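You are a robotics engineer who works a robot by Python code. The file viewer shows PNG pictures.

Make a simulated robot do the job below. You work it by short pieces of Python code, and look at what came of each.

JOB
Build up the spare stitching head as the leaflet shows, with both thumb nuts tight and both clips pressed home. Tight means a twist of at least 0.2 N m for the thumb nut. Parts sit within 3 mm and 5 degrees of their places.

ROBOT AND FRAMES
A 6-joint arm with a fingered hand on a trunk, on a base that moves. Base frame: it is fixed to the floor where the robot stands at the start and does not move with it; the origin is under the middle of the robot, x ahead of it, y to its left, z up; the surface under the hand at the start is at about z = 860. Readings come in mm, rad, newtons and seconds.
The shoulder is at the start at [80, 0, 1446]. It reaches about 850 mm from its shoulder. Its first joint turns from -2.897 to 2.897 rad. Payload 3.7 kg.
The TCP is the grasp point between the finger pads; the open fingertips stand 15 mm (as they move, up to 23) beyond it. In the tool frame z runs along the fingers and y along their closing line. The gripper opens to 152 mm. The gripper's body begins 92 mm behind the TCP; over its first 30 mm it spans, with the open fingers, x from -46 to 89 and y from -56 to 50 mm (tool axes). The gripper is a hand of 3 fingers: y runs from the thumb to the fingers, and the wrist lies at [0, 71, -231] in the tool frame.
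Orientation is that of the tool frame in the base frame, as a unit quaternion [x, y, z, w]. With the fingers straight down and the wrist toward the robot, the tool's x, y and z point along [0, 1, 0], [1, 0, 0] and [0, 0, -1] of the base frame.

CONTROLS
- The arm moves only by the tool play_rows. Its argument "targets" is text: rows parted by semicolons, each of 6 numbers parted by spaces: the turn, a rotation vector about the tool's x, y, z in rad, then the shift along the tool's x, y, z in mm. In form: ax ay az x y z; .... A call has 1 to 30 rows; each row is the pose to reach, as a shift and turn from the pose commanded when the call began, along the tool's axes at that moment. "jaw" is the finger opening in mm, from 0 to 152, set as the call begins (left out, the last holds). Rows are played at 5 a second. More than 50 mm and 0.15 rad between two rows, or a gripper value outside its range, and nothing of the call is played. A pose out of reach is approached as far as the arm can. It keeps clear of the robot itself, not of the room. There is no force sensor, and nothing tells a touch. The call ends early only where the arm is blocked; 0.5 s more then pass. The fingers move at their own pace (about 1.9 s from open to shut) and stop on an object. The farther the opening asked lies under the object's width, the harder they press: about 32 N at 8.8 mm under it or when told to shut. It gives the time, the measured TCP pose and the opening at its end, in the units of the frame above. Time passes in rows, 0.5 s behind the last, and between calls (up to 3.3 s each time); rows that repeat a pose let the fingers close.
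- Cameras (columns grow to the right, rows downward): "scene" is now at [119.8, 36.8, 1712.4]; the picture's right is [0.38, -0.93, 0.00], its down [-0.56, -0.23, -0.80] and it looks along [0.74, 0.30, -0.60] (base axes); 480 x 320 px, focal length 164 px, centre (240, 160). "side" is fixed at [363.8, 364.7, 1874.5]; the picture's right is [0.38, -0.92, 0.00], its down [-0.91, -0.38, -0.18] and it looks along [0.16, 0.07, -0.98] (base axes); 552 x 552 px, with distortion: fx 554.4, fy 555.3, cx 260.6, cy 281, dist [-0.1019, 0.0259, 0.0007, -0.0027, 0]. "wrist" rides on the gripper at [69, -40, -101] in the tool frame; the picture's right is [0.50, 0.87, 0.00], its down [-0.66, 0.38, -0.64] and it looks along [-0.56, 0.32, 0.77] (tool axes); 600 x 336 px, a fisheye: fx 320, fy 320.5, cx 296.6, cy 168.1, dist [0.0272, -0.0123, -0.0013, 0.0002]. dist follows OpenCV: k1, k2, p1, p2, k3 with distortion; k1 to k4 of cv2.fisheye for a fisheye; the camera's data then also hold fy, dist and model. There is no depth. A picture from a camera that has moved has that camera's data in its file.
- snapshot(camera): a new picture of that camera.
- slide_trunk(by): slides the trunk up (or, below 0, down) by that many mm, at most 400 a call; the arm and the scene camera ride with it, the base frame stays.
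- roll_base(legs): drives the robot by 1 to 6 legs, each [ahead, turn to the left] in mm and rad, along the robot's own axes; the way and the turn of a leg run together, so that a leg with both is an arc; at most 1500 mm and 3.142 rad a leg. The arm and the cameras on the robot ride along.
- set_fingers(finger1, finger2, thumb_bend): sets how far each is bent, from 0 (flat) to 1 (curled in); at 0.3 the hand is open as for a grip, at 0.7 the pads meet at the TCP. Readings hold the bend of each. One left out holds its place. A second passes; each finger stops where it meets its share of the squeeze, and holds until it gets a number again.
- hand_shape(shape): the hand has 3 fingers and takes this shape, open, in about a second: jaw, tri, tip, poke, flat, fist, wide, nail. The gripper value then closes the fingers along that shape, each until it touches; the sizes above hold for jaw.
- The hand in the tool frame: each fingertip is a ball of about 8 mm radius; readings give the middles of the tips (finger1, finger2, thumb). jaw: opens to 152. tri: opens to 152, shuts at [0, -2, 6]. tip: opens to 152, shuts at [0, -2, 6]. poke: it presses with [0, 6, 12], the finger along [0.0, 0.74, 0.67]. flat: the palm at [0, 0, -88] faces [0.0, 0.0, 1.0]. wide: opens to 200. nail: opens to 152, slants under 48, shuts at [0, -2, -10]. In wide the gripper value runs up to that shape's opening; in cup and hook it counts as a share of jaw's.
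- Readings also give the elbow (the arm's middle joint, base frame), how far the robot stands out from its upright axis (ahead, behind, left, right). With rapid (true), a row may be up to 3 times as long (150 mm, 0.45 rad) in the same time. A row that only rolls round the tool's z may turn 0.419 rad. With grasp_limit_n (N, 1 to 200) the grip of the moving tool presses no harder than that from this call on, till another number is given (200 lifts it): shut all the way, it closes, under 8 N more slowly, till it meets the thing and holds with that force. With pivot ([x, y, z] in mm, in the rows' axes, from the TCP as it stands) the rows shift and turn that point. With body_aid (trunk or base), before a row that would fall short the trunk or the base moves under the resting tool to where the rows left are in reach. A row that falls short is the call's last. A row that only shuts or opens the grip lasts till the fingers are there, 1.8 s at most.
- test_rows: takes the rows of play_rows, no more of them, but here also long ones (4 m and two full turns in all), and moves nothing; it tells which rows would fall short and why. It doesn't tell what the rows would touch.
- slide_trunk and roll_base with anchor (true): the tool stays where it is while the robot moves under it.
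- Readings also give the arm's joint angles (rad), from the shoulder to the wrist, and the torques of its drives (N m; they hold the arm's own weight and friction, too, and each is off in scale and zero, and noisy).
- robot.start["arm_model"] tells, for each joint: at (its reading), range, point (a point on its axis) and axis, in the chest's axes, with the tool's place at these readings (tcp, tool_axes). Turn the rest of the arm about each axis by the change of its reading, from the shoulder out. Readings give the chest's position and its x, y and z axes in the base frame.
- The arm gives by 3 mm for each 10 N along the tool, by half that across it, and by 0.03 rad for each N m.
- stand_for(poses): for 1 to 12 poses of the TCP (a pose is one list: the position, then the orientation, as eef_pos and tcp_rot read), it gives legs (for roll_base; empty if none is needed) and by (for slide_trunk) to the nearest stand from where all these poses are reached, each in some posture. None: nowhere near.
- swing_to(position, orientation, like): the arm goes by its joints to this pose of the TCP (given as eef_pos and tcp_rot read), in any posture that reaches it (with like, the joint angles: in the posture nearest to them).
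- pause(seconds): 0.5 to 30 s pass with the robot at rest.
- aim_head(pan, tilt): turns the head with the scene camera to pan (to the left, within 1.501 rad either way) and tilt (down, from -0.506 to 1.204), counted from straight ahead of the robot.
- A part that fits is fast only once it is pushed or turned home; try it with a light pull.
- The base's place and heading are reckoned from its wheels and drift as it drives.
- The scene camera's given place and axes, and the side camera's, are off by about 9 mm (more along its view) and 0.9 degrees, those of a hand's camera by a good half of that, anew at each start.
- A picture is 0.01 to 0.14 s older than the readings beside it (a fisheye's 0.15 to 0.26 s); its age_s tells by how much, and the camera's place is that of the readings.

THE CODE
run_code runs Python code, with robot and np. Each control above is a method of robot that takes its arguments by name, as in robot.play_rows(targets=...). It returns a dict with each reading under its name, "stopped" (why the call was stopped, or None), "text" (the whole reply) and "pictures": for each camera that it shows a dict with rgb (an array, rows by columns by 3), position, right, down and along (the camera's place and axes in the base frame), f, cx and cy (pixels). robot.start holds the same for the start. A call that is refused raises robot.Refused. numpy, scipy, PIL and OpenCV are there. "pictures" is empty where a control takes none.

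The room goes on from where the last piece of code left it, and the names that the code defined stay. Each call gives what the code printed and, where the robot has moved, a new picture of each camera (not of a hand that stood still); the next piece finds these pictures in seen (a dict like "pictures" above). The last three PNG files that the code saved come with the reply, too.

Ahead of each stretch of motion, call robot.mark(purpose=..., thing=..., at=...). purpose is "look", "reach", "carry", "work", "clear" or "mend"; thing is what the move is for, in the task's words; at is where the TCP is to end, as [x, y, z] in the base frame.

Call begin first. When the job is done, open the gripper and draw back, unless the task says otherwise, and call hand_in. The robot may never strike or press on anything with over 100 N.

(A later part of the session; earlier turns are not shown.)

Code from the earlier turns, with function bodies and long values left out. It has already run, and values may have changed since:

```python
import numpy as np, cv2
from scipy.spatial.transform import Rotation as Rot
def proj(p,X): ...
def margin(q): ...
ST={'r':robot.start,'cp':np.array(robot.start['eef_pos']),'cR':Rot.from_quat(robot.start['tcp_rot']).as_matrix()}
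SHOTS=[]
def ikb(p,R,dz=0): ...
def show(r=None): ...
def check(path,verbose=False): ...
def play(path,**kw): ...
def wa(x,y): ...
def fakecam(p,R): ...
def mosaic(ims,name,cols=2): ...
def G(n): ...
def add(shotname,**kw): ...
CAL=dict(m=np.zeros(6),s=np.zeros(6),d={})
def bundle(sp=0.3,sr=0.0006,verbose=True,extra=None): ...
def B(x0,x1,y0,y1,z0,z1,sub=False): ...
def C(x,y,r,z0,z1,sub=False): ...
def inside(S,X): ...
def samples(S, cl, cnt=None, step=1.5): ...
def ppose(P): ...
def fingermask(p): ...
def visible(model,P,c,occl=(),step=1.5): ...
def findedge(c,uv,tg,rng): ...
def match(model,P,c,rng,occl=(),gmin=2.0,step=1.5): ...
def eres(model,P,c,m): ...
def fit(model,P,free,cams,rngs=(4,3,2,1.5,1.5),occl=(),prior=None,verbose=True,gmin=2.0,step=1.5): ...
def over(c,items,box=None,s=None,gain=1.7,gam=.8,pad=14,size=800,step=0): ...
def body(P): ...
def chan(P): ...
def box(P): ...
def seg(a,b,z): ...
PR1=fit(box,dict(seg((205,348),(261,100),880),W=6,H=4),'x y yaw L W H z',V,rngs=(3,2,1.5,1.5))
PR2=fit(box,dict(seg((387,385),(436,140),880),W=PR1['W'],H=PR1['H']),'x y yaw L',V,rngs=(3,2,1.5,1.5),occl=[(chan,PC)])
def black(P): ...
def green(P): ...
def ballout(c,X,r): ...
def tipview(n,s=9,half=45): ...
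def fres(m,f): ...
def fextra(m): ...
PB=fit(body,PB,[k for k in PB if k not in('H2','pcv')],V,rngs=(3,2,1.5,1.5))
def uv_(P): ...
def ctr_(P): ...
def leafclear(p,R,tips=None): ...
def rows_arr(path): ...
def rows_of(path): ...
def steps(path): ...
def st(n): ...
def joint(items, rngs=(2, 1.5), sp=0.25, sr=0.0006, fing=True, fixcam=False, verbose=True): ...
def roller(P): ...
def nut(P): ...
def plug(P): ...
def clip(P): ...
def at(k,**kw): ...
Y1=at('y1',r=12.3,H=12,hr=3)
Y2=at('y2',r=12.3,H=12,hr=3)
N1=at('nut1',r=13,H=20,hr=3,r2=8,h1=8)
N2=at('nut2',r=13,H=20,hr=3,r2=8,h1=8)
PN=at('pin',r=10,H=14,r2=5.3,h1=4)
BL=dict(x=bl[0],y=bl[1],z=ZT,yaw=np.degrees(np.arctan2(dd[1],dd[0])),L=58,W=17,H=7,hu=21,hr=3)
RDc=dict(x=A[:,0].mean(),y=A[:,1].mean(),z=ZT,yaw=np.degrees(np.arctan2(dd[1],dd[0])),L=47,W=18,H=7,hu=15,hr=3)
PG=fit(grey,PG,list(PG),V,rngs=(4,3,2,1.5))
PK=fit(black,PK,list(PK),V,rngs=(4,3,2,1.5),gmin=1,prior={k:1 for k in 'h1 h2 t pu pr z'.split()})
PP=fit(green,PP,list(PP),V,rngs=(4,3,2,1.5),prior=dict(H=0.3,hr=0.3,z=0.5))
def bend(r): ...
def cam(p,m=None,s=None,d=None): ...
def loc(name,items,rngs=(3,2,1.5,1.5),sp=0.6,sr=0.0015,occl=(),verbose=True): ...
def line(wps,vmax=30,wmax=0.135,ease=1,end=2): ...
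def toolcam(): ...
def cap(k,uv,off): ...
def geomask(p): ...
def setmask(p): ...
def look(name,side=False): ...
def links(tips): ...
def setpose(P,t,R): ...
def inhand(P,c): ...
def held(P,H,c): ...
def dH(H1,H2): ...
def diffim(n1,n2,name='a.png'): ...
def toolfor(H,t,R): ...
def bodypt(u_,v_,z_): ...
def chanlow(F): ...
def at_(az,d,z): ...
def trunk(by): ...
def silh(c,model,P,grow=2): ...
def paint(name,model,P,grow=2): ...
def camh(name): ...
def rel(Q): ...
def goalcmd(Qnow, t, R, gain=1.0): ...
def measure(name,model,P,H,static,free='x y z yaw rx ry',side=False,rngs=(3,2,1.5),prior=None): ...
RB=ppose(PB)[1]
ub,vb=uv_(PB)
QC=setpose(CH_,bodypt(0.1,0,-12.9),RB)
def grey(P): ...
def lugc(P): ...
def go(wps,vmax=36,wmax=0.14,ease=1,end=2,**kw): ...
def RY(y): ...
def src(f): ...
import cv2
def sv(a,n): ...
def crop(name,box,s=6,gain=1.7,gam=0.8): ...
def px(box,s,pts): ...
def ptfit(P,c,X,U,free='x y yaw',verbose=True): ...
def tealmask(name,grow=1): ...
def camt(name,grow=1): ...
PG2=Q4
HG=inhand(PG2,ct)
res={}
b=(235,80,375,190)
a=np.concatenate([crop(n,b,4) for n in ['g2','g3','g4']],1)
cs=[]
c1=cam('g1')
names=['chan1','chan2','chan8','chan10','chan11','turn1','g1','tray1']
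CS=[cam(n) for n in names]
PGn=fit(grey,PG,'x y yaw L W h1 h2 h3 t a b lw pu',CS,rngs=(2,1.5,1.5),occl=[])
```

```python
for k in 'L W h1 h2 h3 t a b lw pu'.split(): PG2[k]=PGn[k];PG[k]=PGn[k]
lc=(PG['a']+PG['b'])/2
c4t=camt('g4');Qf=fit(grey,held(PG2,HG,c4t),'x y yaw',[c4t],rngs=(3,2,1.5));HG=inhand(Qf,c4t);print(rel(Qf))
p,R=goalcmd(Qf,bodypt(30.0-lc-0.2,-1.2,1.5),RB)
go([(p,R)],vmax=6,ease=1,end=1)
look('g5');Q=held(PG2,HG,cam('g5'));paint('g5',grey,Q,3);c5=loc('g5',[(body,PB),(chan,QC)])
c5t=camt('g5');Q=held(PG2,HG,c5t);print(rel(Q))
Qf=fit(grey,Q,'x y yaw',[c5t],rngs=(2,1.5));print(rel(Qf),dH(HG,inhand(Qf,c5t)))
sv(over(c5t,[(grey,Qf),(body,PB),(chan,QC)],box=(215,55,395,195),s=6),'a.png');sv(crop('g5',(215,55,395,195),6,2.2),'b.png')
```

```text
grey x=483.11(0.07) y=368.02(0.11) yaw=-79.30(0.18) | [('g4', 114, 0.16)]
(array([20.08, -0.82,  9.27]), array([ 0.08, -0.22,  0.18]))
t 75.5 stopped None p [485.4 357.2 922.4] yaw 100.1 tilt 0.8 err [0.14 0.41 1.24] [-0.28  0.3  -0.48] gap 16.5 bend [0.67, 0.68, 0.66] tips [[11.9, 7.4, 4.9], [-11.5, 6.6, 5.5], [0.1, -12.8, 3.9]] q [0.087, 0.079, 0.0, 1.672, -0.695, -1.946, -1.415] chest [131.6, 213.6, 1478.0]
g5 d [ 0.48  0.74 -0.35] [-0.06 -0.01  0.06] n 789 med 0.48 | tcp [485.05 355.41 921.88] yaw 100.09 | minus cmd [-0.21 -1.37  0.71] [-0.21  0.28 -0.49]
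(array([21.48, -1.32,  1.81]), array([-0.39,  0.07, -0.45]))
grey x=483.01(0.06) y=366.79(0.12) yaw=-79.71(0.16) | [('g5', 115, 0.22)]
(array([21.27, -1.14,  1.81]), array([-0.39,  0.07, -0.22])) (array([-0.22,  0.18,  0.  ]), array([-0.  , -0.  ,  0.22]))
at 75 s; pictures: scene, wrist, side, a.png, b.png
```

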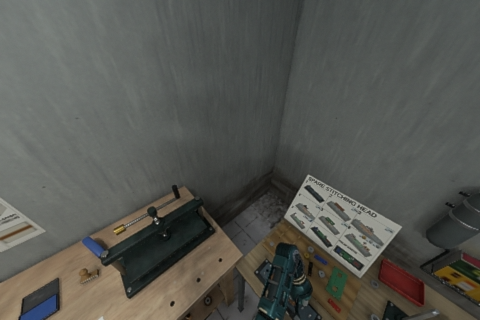

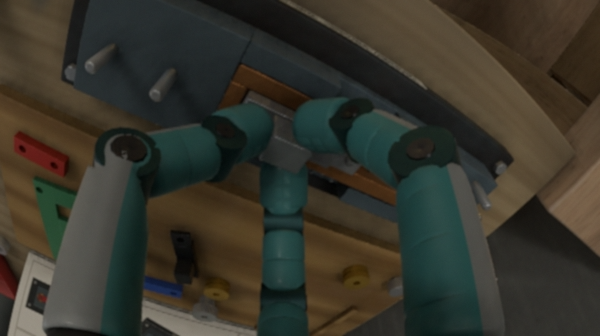

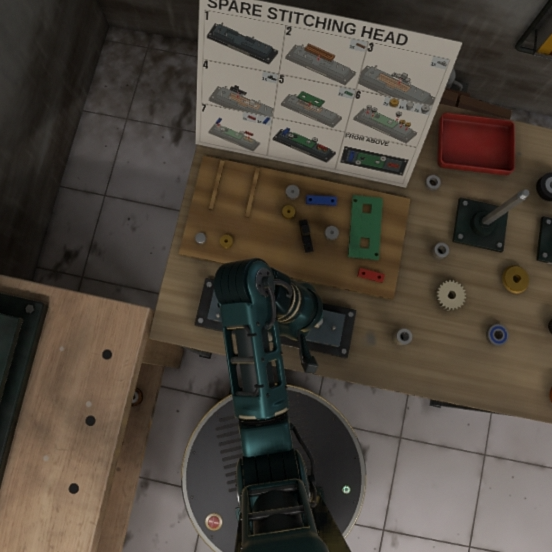

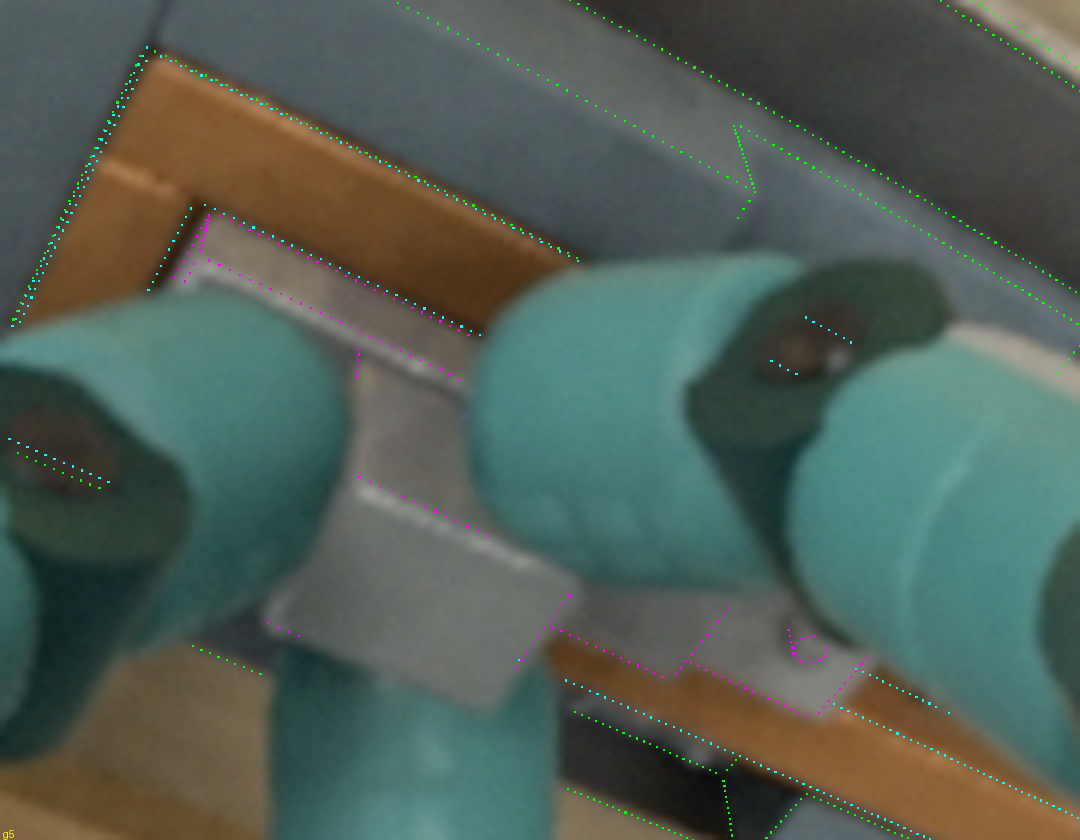

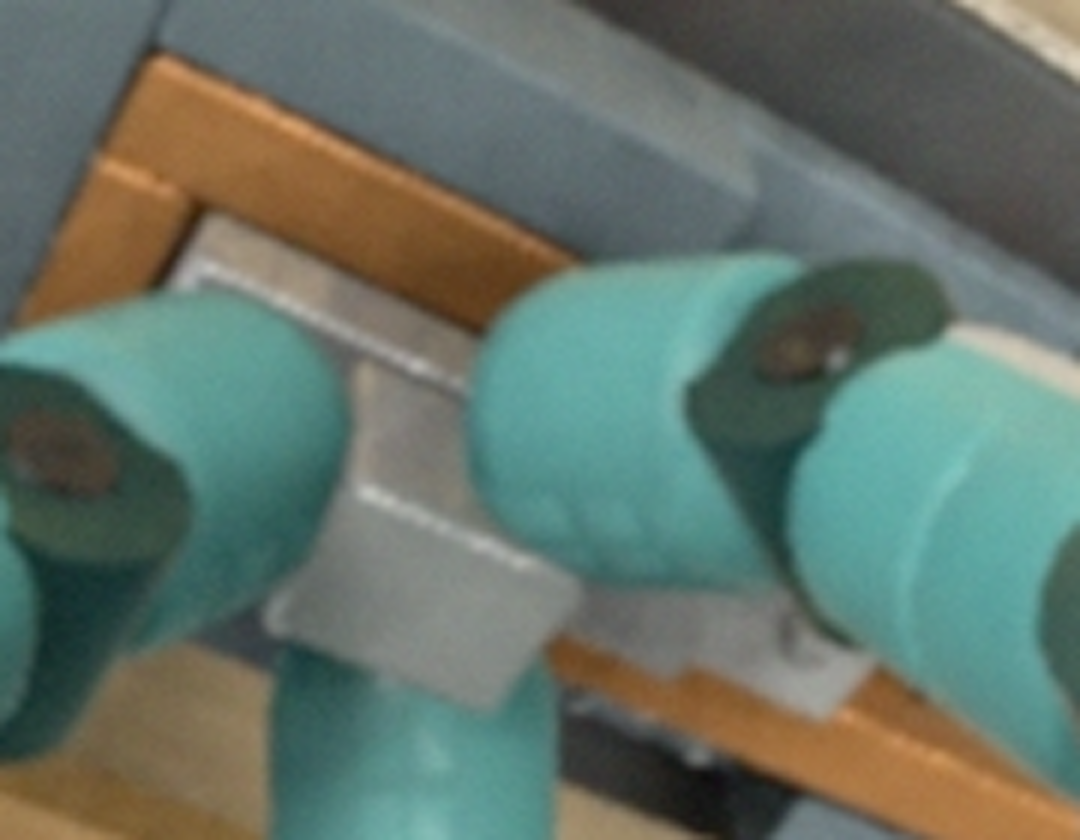

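```python
HG=inhand(Qf,c5t)
p,R=goalcmd(Qf,bodypt(30.0-lc,0.9,-3.2),RB)
go([(p,R)],vmax=2.5,ease=0,end=0)
def meas(n,model,P,H,static,free='x y yaw',box=(215,55,395,195),s=6,gain=2.2,rngs=(2,1.5),side=False):
    look(n,side);Q=held(P,H,cam(n));paint(n,model,Q,3);loc(n,static)
    ct=camt(n);Q=held(P,H,ct);print('as held',rel(Q))
    Qf=fit(model,Q,free,[ct],rngs=rngs,occl=[s_ for s_ in static if s_[0] in(body,chan)]);print('fit',rel(Qf),'slip',dH(H,inhand(Qf,ct)))
    sv(over(ct,[(model,Qf)]+list(static),box=box,s=s),'a.png');sv(crop(n,box,s,gain),'b.png');return Qf,inhand(Qf,ct)
Qf,H6=meas('g6',grey,PG2,HG,[(body,PB),(chan,QC)])
```

```text
t 76.6 stopped None p [487.  359.4 916. ] yaw 100.7 tilt 0.3 err [ 0.1   0.88 -0.17] [ 0.02 -0.08 -0.14] gap 16.5 bend [0.67, 0.68, 0.66] tips [[11.9, 7.4, 4.9], [-11.5, 6.6, 5.5], [0.1, -12.8, 3.9]] q [0.08, 0.075, 0.0, 1.653, -0.691, -1.918, -1.395] chest [131.4, 213.5, 1478.0]
g6 d [ 0.23 -0.28  0.09] [-0.01 -0.07 -0.06] n 770 med 0.58 | tcp [486.94 358.15 915.14] yaw 100.55 | minus cmd [ 0.04 -0.37 -1.03] [-0.07 -0.1  -0.26]
as held (array([18.92,  1.44, -4.93]), array([0.4 , 0.06, 0.23]))
grey x=485.19(0.12) y=369.41(0.14) yaw=-79.52(0.34) | [('g6', 77, 0.36)]
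fit (array([19.09,  1.48, -4.93]), array([ 0.4 ,  0.06, -0.04])) slip (array([ 0.17,  0.04, -0.  ]), array([ 0.  , -0.  , -0.27]))
at 77 s; pictures: scene, wrist, side, a.png, b.png
```

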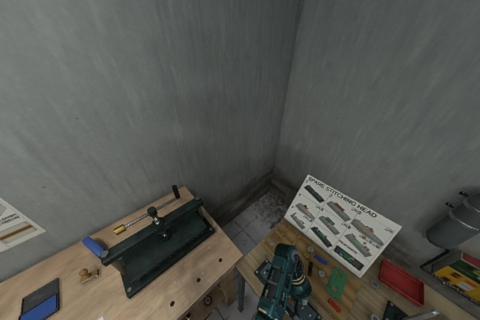

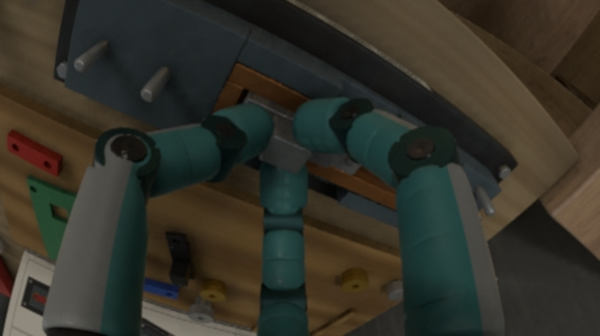

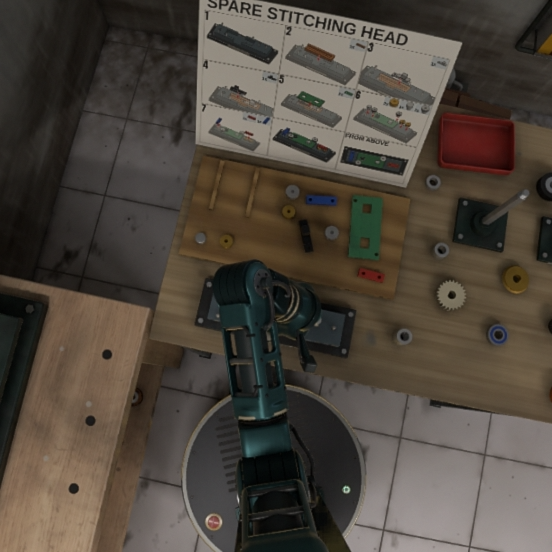

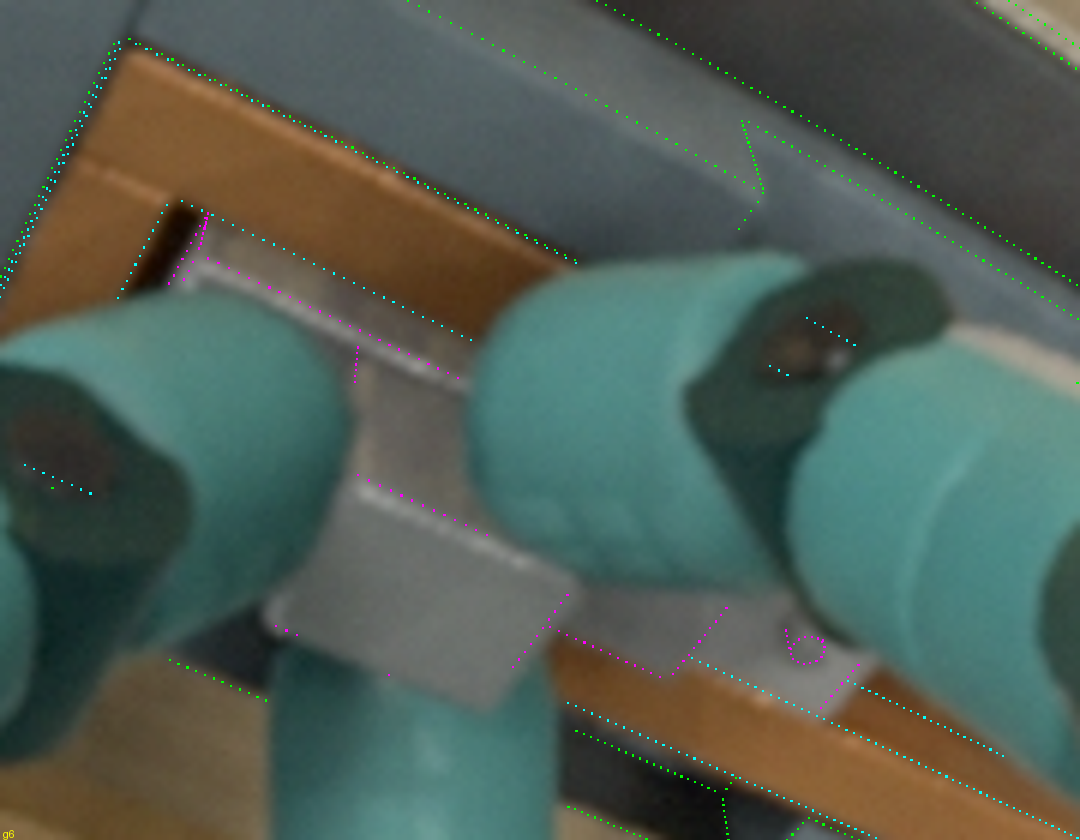

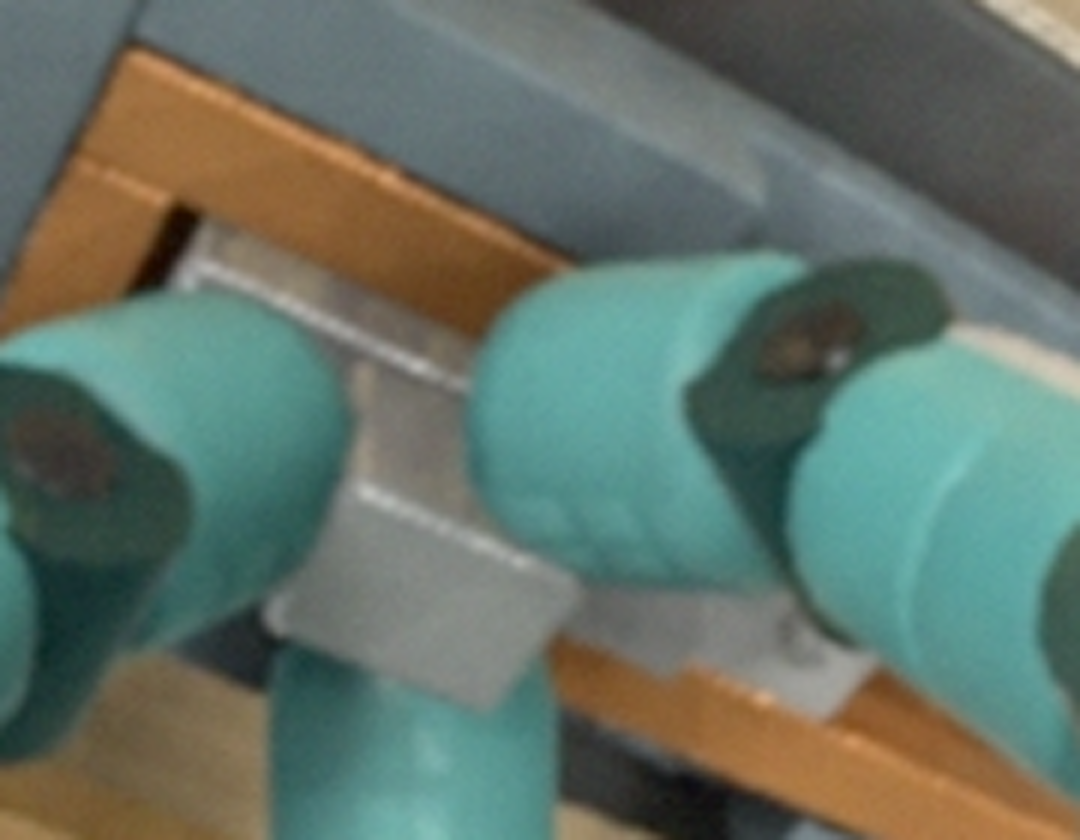

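```python
go([(ST['cp']+[0,0,-4.3]-0.3*np.r_[vb[:2],0]+0.2*np.r_[ub[:2],0],ST['cR'])],vmax=2.5,ease=0,end=0)
Qf,H7=meas('g7',grey,PG2,H6,[(body,PB),(chan,QC)],free='x y z yaw')
```

```text
t 77.5 stopped None p [487.2 358.  912.4] yaw 100.7 tilt 0.3 err [ 0.56 -0.27  0.53] [ 0.02 -0.08 -0.14] gap 16.5 bend [0.67, 0.68, 0.66] tips [[11.9, 7.4, 4.9], [-11.5, 6.6, 5.5], [0.1, -12.8, 3.9]] q [0.082, 0.075, 0.0, 1.641, -0.688, -1.908, -1.388] chest [131.4, 213.6, 1478.0]
g7 d [-0.46  0.16 -0.93] [ 0.   -0.03 -0.07] n 763 med 0.42 | tcp [487.65 357.43 912.09] yaw 100.53 | minus cmd [ 1.   -0.83  0.22] [-0.09 -0.06 -0.27]
as held (array([19.93,  2.03, -7.98]), array([ 0.35,  0.05, -0.05]))
grey x=484.47(0.21) y=368.12(0.21) z=890.98(0.42) yaw=-79.26(0.28) | [('g7', 74, 0.19)]
fit (array([20.23,  0.53, -5.39]), array([0.35, 0.05, 0.22])) slip (array([ 0.3 , -1.48,  2.6 ]), array([-0.  ,  0.  ,  0.27]))
at 77 s; pictures: scene, wrist, side, a.png, b.png
```

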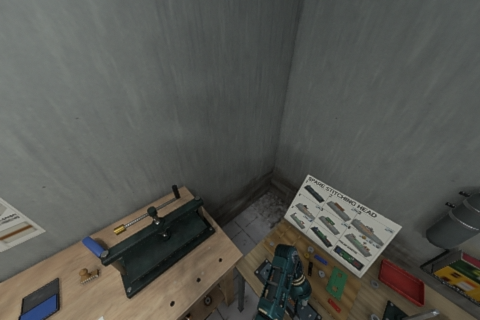

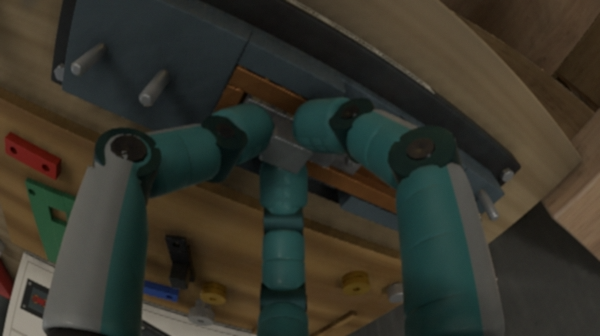

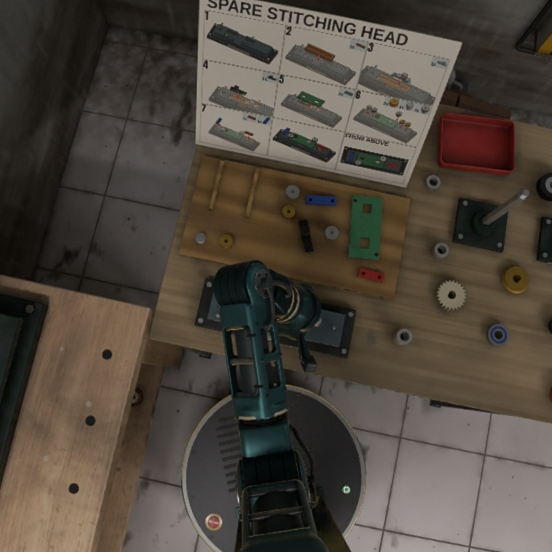

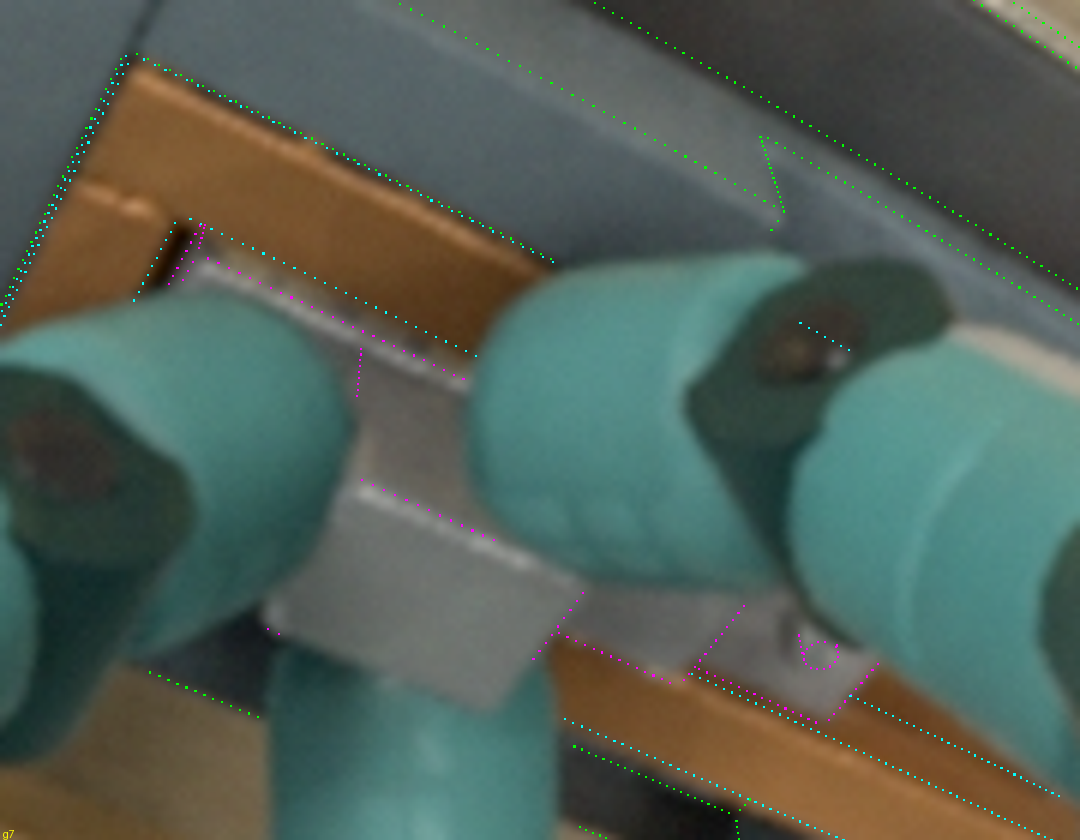

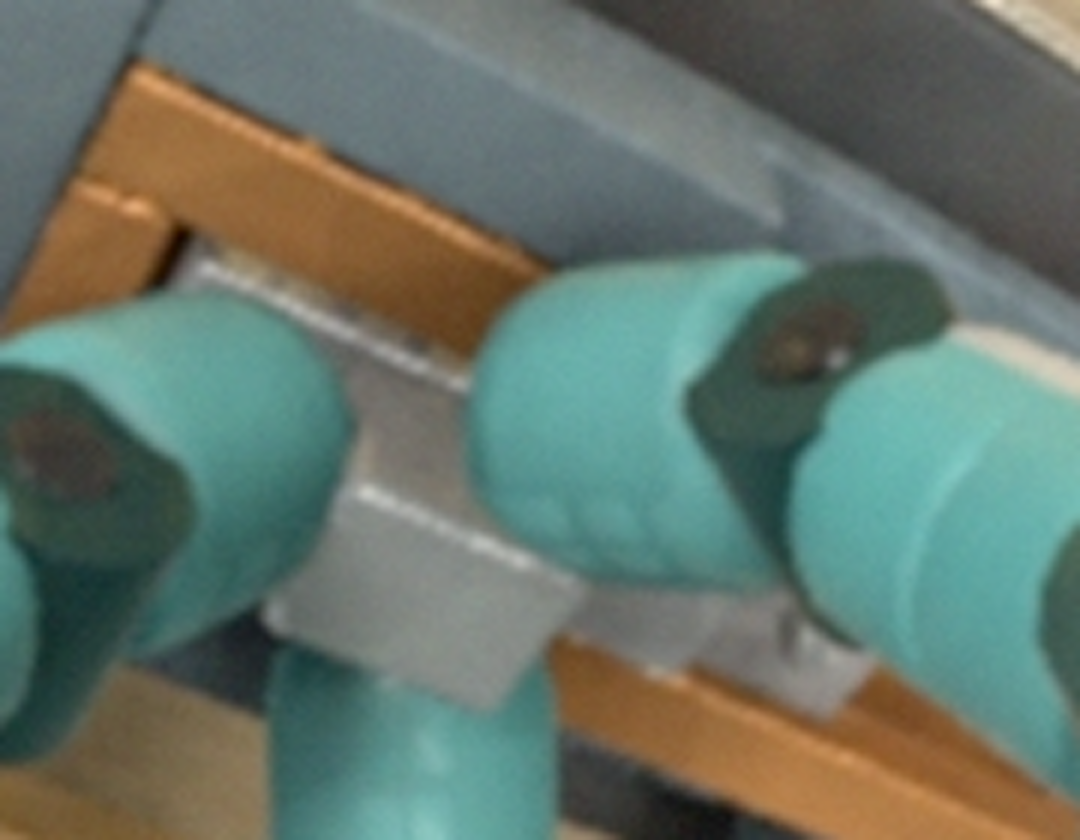

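```python
lk=lugc(PK);print(lk)
def mg(p,Y,dz=0):
    q=ikb(np.array(p,float),RY(Y),dz);return -9 if q is None else round(float(margin(q)),2)
for Y in(93,123):
    for dz in(0,-30,-60,-90,-120):
        pl=bodypt(-37.6,0,0)
        print(Y,dz,'pick',[mg([lk[0],lk[1],z],Y,dz) for z in(894,915,945)],'place',[mg([pl[0],pl[1],z],Y+67.5,dz) for z in(910,930,950)])
print(PK)
```

```text
[654.56 384.22 868.8 ]
93 0 pick [-9, 0.4, 0.27] place [0.63, 0.56, 0.5]
93 -30 pick [0.36, 0.27, 0.16] place [0.53, 0.47, 0.41]
93 -60 pick [0.23, 0.16, 0.08] place [0.44, 0.37, 0.31]
93 -90 pick [0.14, 0.08, -0.0] place [0.34, 0.28, 0.21]
93 -120 pick [0.05, -0.0, -0.08] place [0.25, 0.18, 0.11]
123 0 pick [0.67, 0.6, 0.5] place [0.36, 0.34, 0.31]
123 -30 pick [0.56, 0.5, 0.41] place [0.32, 0.3, 0.28]
123 -60 pick [0.47, 0.41, 0.33] place [0.29, 0.27, 0.24]
123 -90 pick [0.38, 0.33, 0.25] place [0.25, 0.23, 0.21]
123 -120 pick [0.3, 0.25, 0.17] place [0.22, 0.2, 0.17]
{'x': 646.7902325073516, 'y': 379.16640080931256, 'z': 868.8, 'yaw': 33.03240263051024, 'L': 62.65272637788527, 'W': 15.551013992858874, 'h1': 4.477307071252845, 'h2': 7.636344614177337, 'h3': 22.643962512823837, 't': 14.5, 'a': 1.2306929613213409, 'b': 17.313793289704982, 'lw': 13.480859943079368, 'pu': 6.868929041354423, 'pr': 3.0382877743618275}
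at 77 s; pictures: none, as the robot has not moved
```

```python
p=ST['cp']+[0,0,-1.8]-0.4*np.r_[vb[:2],0];R=ST['cR']
play([(p,R)])
robot.mark(purpose='clear',thing='grey slider',at=[float(p[0]),float(p[1]),934.0])
play([(p,R),(p+[0,0,0.5],R),(p+[0,0,3],R),(p+[0,0,12],R),(p+[0,0,23],R)],jaw=32);show()
look('g8');loc('g8',[(body,PB),(chan,QC)],occl=[(grey,setpose(PG2,bodypt(20,0,-8.1),RB))])
c8=cam('g8');QG=fit(grey,setpose(PG2,bodypt(20,0,-8.1),RB),'x y yaw',[c8],rngs=(3,2,1.5),occl=[(body,PB),(chan,QC)]);print(rel(QG))
Q=fit(grey,QG,'x y z yaw',[c8],rngs=(2,1.5),occl=[(body,PB),(chan,QC)]);print(rel(Q))
sv(over(c8,[(grey,QG),(body,PB),(chan,QC)],box=(215,35,395,175),s=6),'a.png')
```

```text
t 80.5 stopped None p [484.7 358.  933.1] yaw 100.7 tilt 0.3 err [-1.55 -0.19  0.03] [ 0.02 -0.08 -0.14] gap 32.9 bend [0.61, 0.61, 0.61] tips [[22.2, 13.2, 6.6], [-21.0, 13.6, 6.6], [-0.6, -23.7, 5.8]] q [0.08, 0.073, 0.0, 1.721, -0.707, -1.969, -1.44] chest [131.3, 213.4, 1477.9]
g8 d [-0.22  0.62  0.77] [ 0.03 -0.02  0.02] n 886 med 0.39 | tcp [485.19 357.21 933.22] yaw 100.67 | minus cmd [-1.06 -0.99  0.15] [ 0.09 -0.13 -0.13]
grey x=483.87(0.08) y=368.95(0.09) yaw=-78.69(0.32) | [('g8', 127, 0.23)]
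(array([19.31,  0.09, -8.1 ]), array([0.  , 0.  , 0.79]))
grey x=483.02(0.36) y=368.37(0.27) z=890.08(0.74) yaw=-78.37(0.34) | [('g8', 125, 0.23)]
(array([19.71, -0.85, -6.3 ]), array([0.  , 0.  , 1.11]))
at 80 s; pictures: scene, wrist, side, a.png
```

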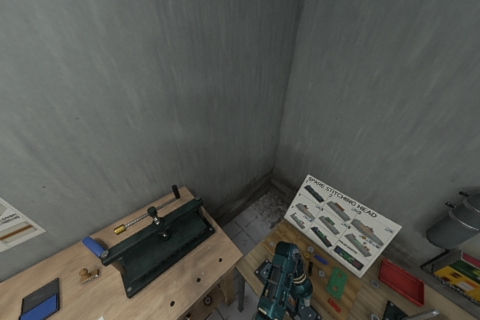

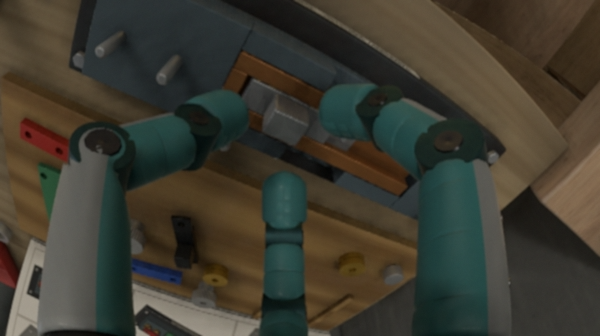

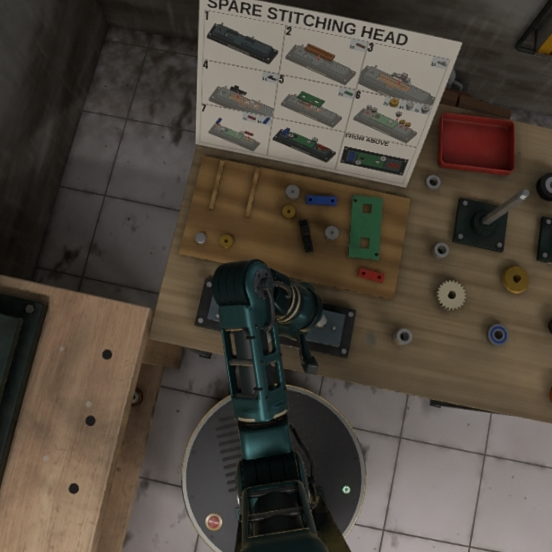

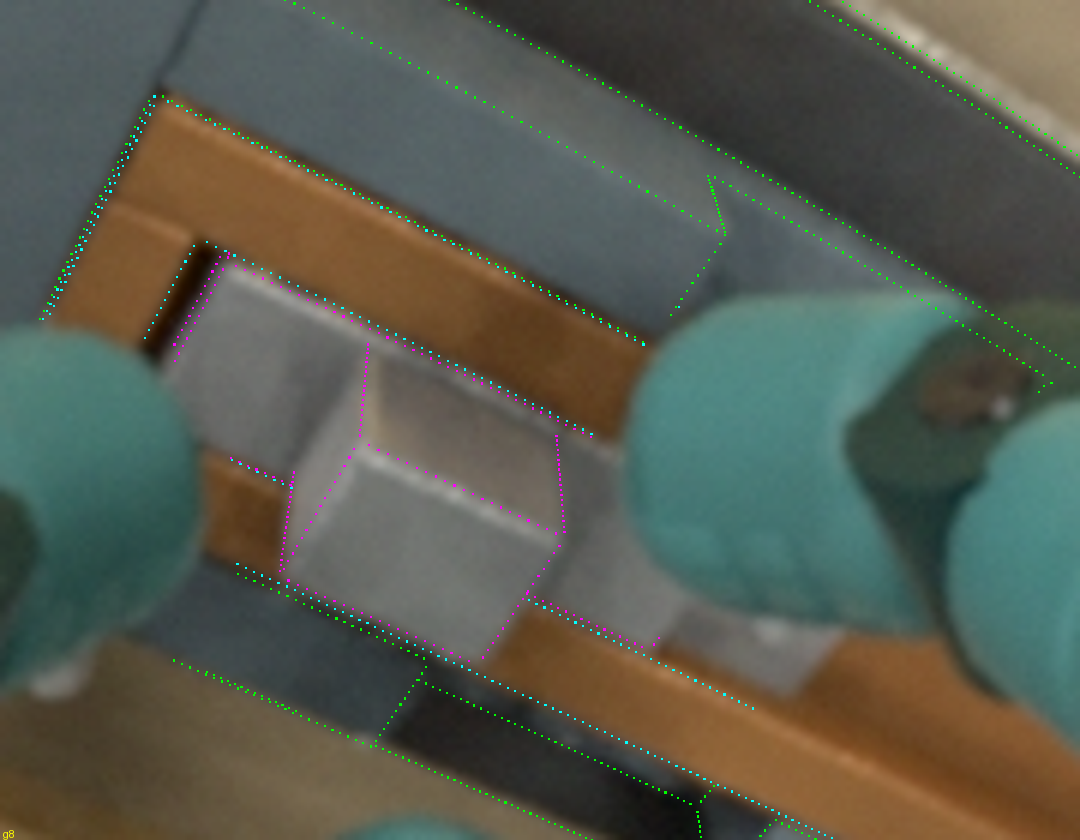

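```python
print(PP);print(PR1);print(PR2)
for dz in(-30,-45,-60,-80):
    print(dz,'plate pick',[mg([PP['x']+3,PP['y']-10,z],106.6,dz) for z in(875,884,915,945)],'place',[mg([480,388,z],190.5,dz) for z in(905,930,950)],'black',[mg([lk[0],lk[1],z],93,dz) for z in(894,915,945)])
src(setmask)
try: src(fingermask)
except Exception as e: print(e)
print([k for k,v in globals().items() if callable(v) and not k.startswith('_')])
```

```text
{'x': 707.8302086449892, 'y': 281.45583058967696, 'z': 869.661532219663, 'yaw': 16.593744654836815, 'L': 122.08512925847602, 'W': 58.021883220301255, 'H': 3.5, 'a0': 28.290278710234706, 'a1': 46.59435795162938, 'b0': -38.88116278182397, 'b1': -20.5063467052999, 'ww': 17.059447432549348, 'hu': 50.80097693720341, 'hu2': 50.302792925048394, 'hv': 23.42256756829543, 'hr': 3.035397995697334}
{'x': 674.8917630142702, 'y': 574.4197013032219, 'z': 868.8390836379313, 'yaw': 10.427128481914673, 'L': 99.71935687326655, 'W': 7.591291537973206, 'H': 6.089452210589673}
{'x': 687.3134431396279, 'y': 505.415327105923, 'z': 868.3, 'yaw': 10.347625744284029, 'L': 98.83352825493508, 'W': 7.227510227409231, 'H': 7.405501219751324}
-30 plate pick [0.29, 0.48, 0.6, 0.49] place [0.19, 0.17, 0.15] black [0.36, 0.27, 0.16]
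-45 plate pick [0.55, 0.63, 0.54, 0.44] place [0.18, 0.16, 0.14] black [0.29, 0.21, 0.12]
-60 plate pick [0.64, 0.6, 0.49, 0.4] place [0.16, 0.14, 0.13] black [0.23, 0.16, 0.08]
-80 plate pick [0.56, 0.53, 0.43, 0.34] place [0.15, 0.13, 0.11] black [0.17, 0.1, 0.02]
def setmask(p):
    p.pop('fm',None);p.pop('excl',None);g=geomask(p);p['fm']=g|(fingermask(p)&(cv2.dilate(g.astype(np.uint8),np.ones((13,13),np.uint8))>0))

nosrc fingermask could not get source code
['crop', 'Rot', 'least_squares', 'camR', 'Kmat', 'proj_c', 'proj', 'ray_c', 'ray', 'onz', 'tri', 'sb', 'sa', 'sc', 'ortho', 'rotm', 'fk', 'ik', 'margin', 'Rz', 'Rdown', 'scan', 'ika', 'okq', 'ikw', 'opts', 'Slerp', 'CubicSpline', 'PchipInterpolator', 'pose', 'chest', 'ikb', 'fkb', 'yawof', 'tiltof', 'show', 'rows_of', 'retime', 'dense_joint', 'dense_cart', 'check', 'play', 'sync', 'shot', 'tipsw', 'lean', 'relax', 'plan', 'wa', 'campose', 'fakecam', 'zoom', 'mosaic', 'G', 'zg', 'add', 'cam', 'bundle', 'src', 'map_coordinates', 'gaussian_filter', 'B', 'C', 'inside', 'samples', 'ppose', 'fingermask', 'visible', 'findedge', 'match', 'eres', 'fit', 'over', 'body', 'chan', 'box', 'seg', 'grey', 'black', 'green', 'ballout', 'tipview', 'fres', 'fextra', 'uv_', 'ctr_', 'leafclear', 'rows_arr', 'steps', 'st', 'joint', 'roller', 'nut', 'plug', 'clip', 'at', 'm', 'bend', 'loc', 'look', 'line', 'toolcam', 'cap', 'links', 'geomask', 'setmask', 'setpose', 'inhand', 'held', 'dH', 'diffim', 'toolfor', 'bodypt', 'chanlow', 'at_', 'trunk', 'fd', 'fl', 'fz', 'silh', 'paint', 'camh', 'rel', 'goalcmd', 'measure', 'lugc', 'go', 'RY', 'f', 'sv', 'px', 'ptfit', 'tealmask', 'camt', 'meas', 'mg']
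at 80 s; pictures: none, as the robot has not moved
```

```python
robot.mark(purpose='reach',thing='black slider',at=[float(lk[0]),float(lk[1]),893.5])
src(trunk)
wps=[((520,363,943),RY(99.5)),((lk[0],lk[1],955),RY(93))]
print(check(line(wps)))
go(wps,vmax=36,jaw=36)
trunk(-40);show()
look('k1',side=True)
TRAY=[(roller,Y1),(nut,N1),(nut,N2),(plug,PN),(black,PK),(green,PP),(clip,BL),(box,PR1),(box,PR2),(roller,Y2),(clip,RDc)]
c=loc('k1',TRAY)
sv(over(c,TRAY,box=(0,0,600,336),s=2.4),'a.png');sv(over(c,[(black,PK)],size=800),'b.png')
```

```text
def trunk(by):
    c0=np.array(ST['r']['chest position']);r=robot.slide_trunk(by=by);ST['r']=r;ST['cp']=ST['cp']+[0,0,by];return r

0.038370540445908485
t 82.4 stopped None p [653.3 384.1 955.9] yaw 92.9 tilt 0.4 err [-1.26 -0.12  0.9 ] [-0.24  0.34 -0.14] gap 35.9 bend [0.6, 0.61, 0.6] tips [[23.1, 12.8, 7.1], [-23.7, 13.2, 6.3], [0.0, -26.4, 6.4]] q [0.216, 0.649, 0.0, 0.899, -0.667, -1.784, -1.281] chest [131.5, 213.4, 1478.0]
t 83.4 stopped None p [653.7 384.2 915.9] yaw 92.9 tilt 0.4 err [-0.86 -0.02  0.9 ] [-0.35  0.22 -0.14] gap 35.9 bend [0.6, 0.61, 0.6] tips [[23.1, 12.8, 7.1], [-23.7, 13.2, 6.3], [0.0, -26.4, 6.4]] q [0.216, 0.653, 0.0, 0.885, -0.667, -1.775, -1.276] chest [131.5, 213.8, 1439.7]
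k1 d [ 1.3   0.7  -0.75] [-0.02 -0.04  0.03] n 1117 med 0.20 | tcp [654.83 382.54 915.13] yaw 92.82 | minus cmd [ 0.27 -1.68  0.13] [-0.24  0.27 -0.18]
at 83 s; pictures: scene, wrist, side, a.png, b.png
```

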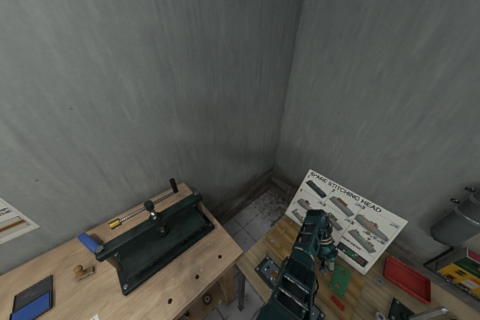

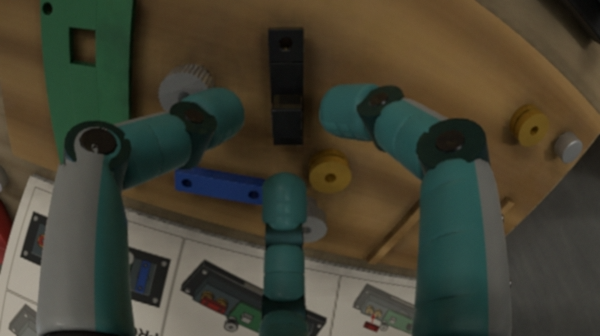

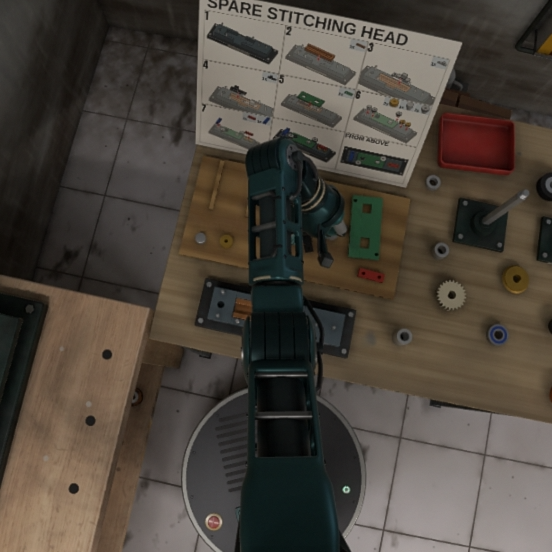

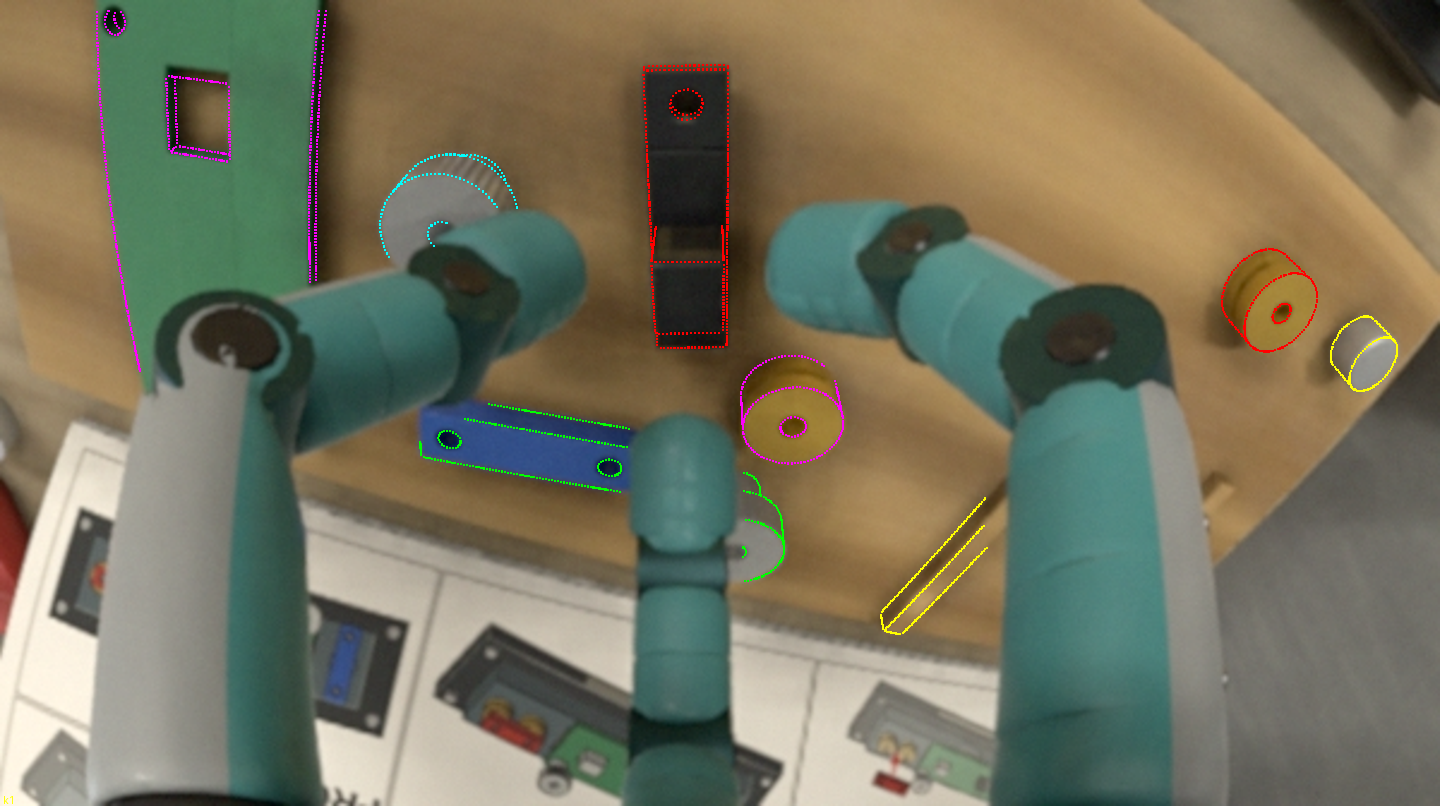

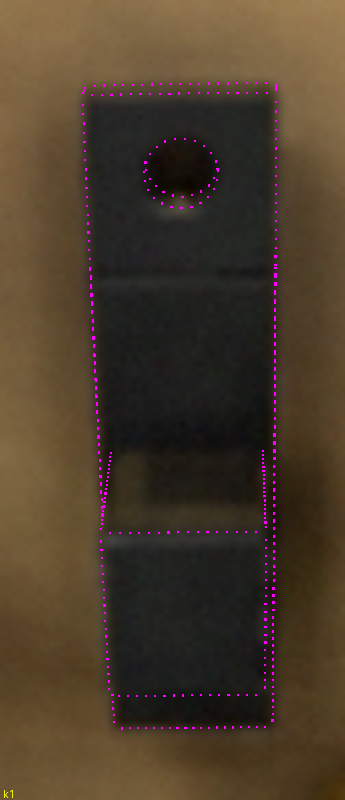

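```python
c=cam('k1')
PK1=fit(black,PK,'x y yaw',[c],rngs=(2,1.5))
ns=[s['name'] for s in SHOTS if s['cam']=='wrist' and s['name'] in CAL['d']]
def seenin(P,maxd=330):
    o=[]
    for n in [s['name'] for s in SHOTS if s['cam']=='wrist' and s['name'] in CAL['d']]:
        cc=cam(n);X=np.array([[P['x'],P['y'],P['z']+3]]);u=proj(cc,X)[0];d=np.linalg.norm(cc['position']-X[0])
        if 0<u[0]<600 and 0<u[1]<336 and d<maxd and (X[0]-cc['position'])@cc['along']>0: o.append((n,round(d)))
    return o
print(seenin(PK));print(seenin(PP))
PPn=fit(green,PP,'x y z yaw L W a0 a1 b0 b1 ww hu hu2 hv hr',[cam(n) for n,d in seenin(PP)],rngs=(2,1.5,1.5))
sv(crop('k1',(20,0,160,170),6,2.2),'a.png');sv(over(c,[(green,PPn)],box=(20,0,160,170),s=6),'b.png')
```

```text
black x=646.80(0.07) y=379.22(0.05) yaw=33.18(0.13) | [('k1', 240, 0.13)]
[('over1', 316), ('tray1', 225), ('chan1', 189), ('chan2', 158), ('chan3', 149), ('chan4', 149), ('chan7', 143), ('chan9', 148), ('chan13', 142), ('turn1', 221), ('ins1', 255), ('ins2', 240), ('ins3', 237), ('ins4', 238), ('g4', 283), ('g5', 279), ('g6', 274), ('g7', 272), ('g8', 285), ('k1', 161)]
[('over1', 319), ('tray1', 254), ('turn1', 311), ('g4', 327), ('g5', 323), ('g6', 319), ('g7', 317), ('g8', 329), ('k1', 199)]
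green x=707.34(0.13) y=281.39(0.05) z=870.03(0.09) yaw=16.70(0.07) L=122.27(0.16) W=58.30(0.10) a0=28.55(0.23) a1=46.47(0.30) b0=-40.91(0.13) b1=-20.34(0.15) ww=17.07(0.13) hu=51.02(0.30) hu2=50.14(0.16) hv=23.97(0.16) hr=3.12(0.10) | [('over1', 239, 0.17), ('tray1', 261, 0.15), ('turn1', 252, 0.19), ('g4', 171, 0.29), ('g5', 152, 0.33), ('g6', 187, 0.28), ('g7', 182, 0.49), ('g8', 82, 0.3), ('k1', 241, 0.31)]
at 83 s; pictures: a.png, b.png
```

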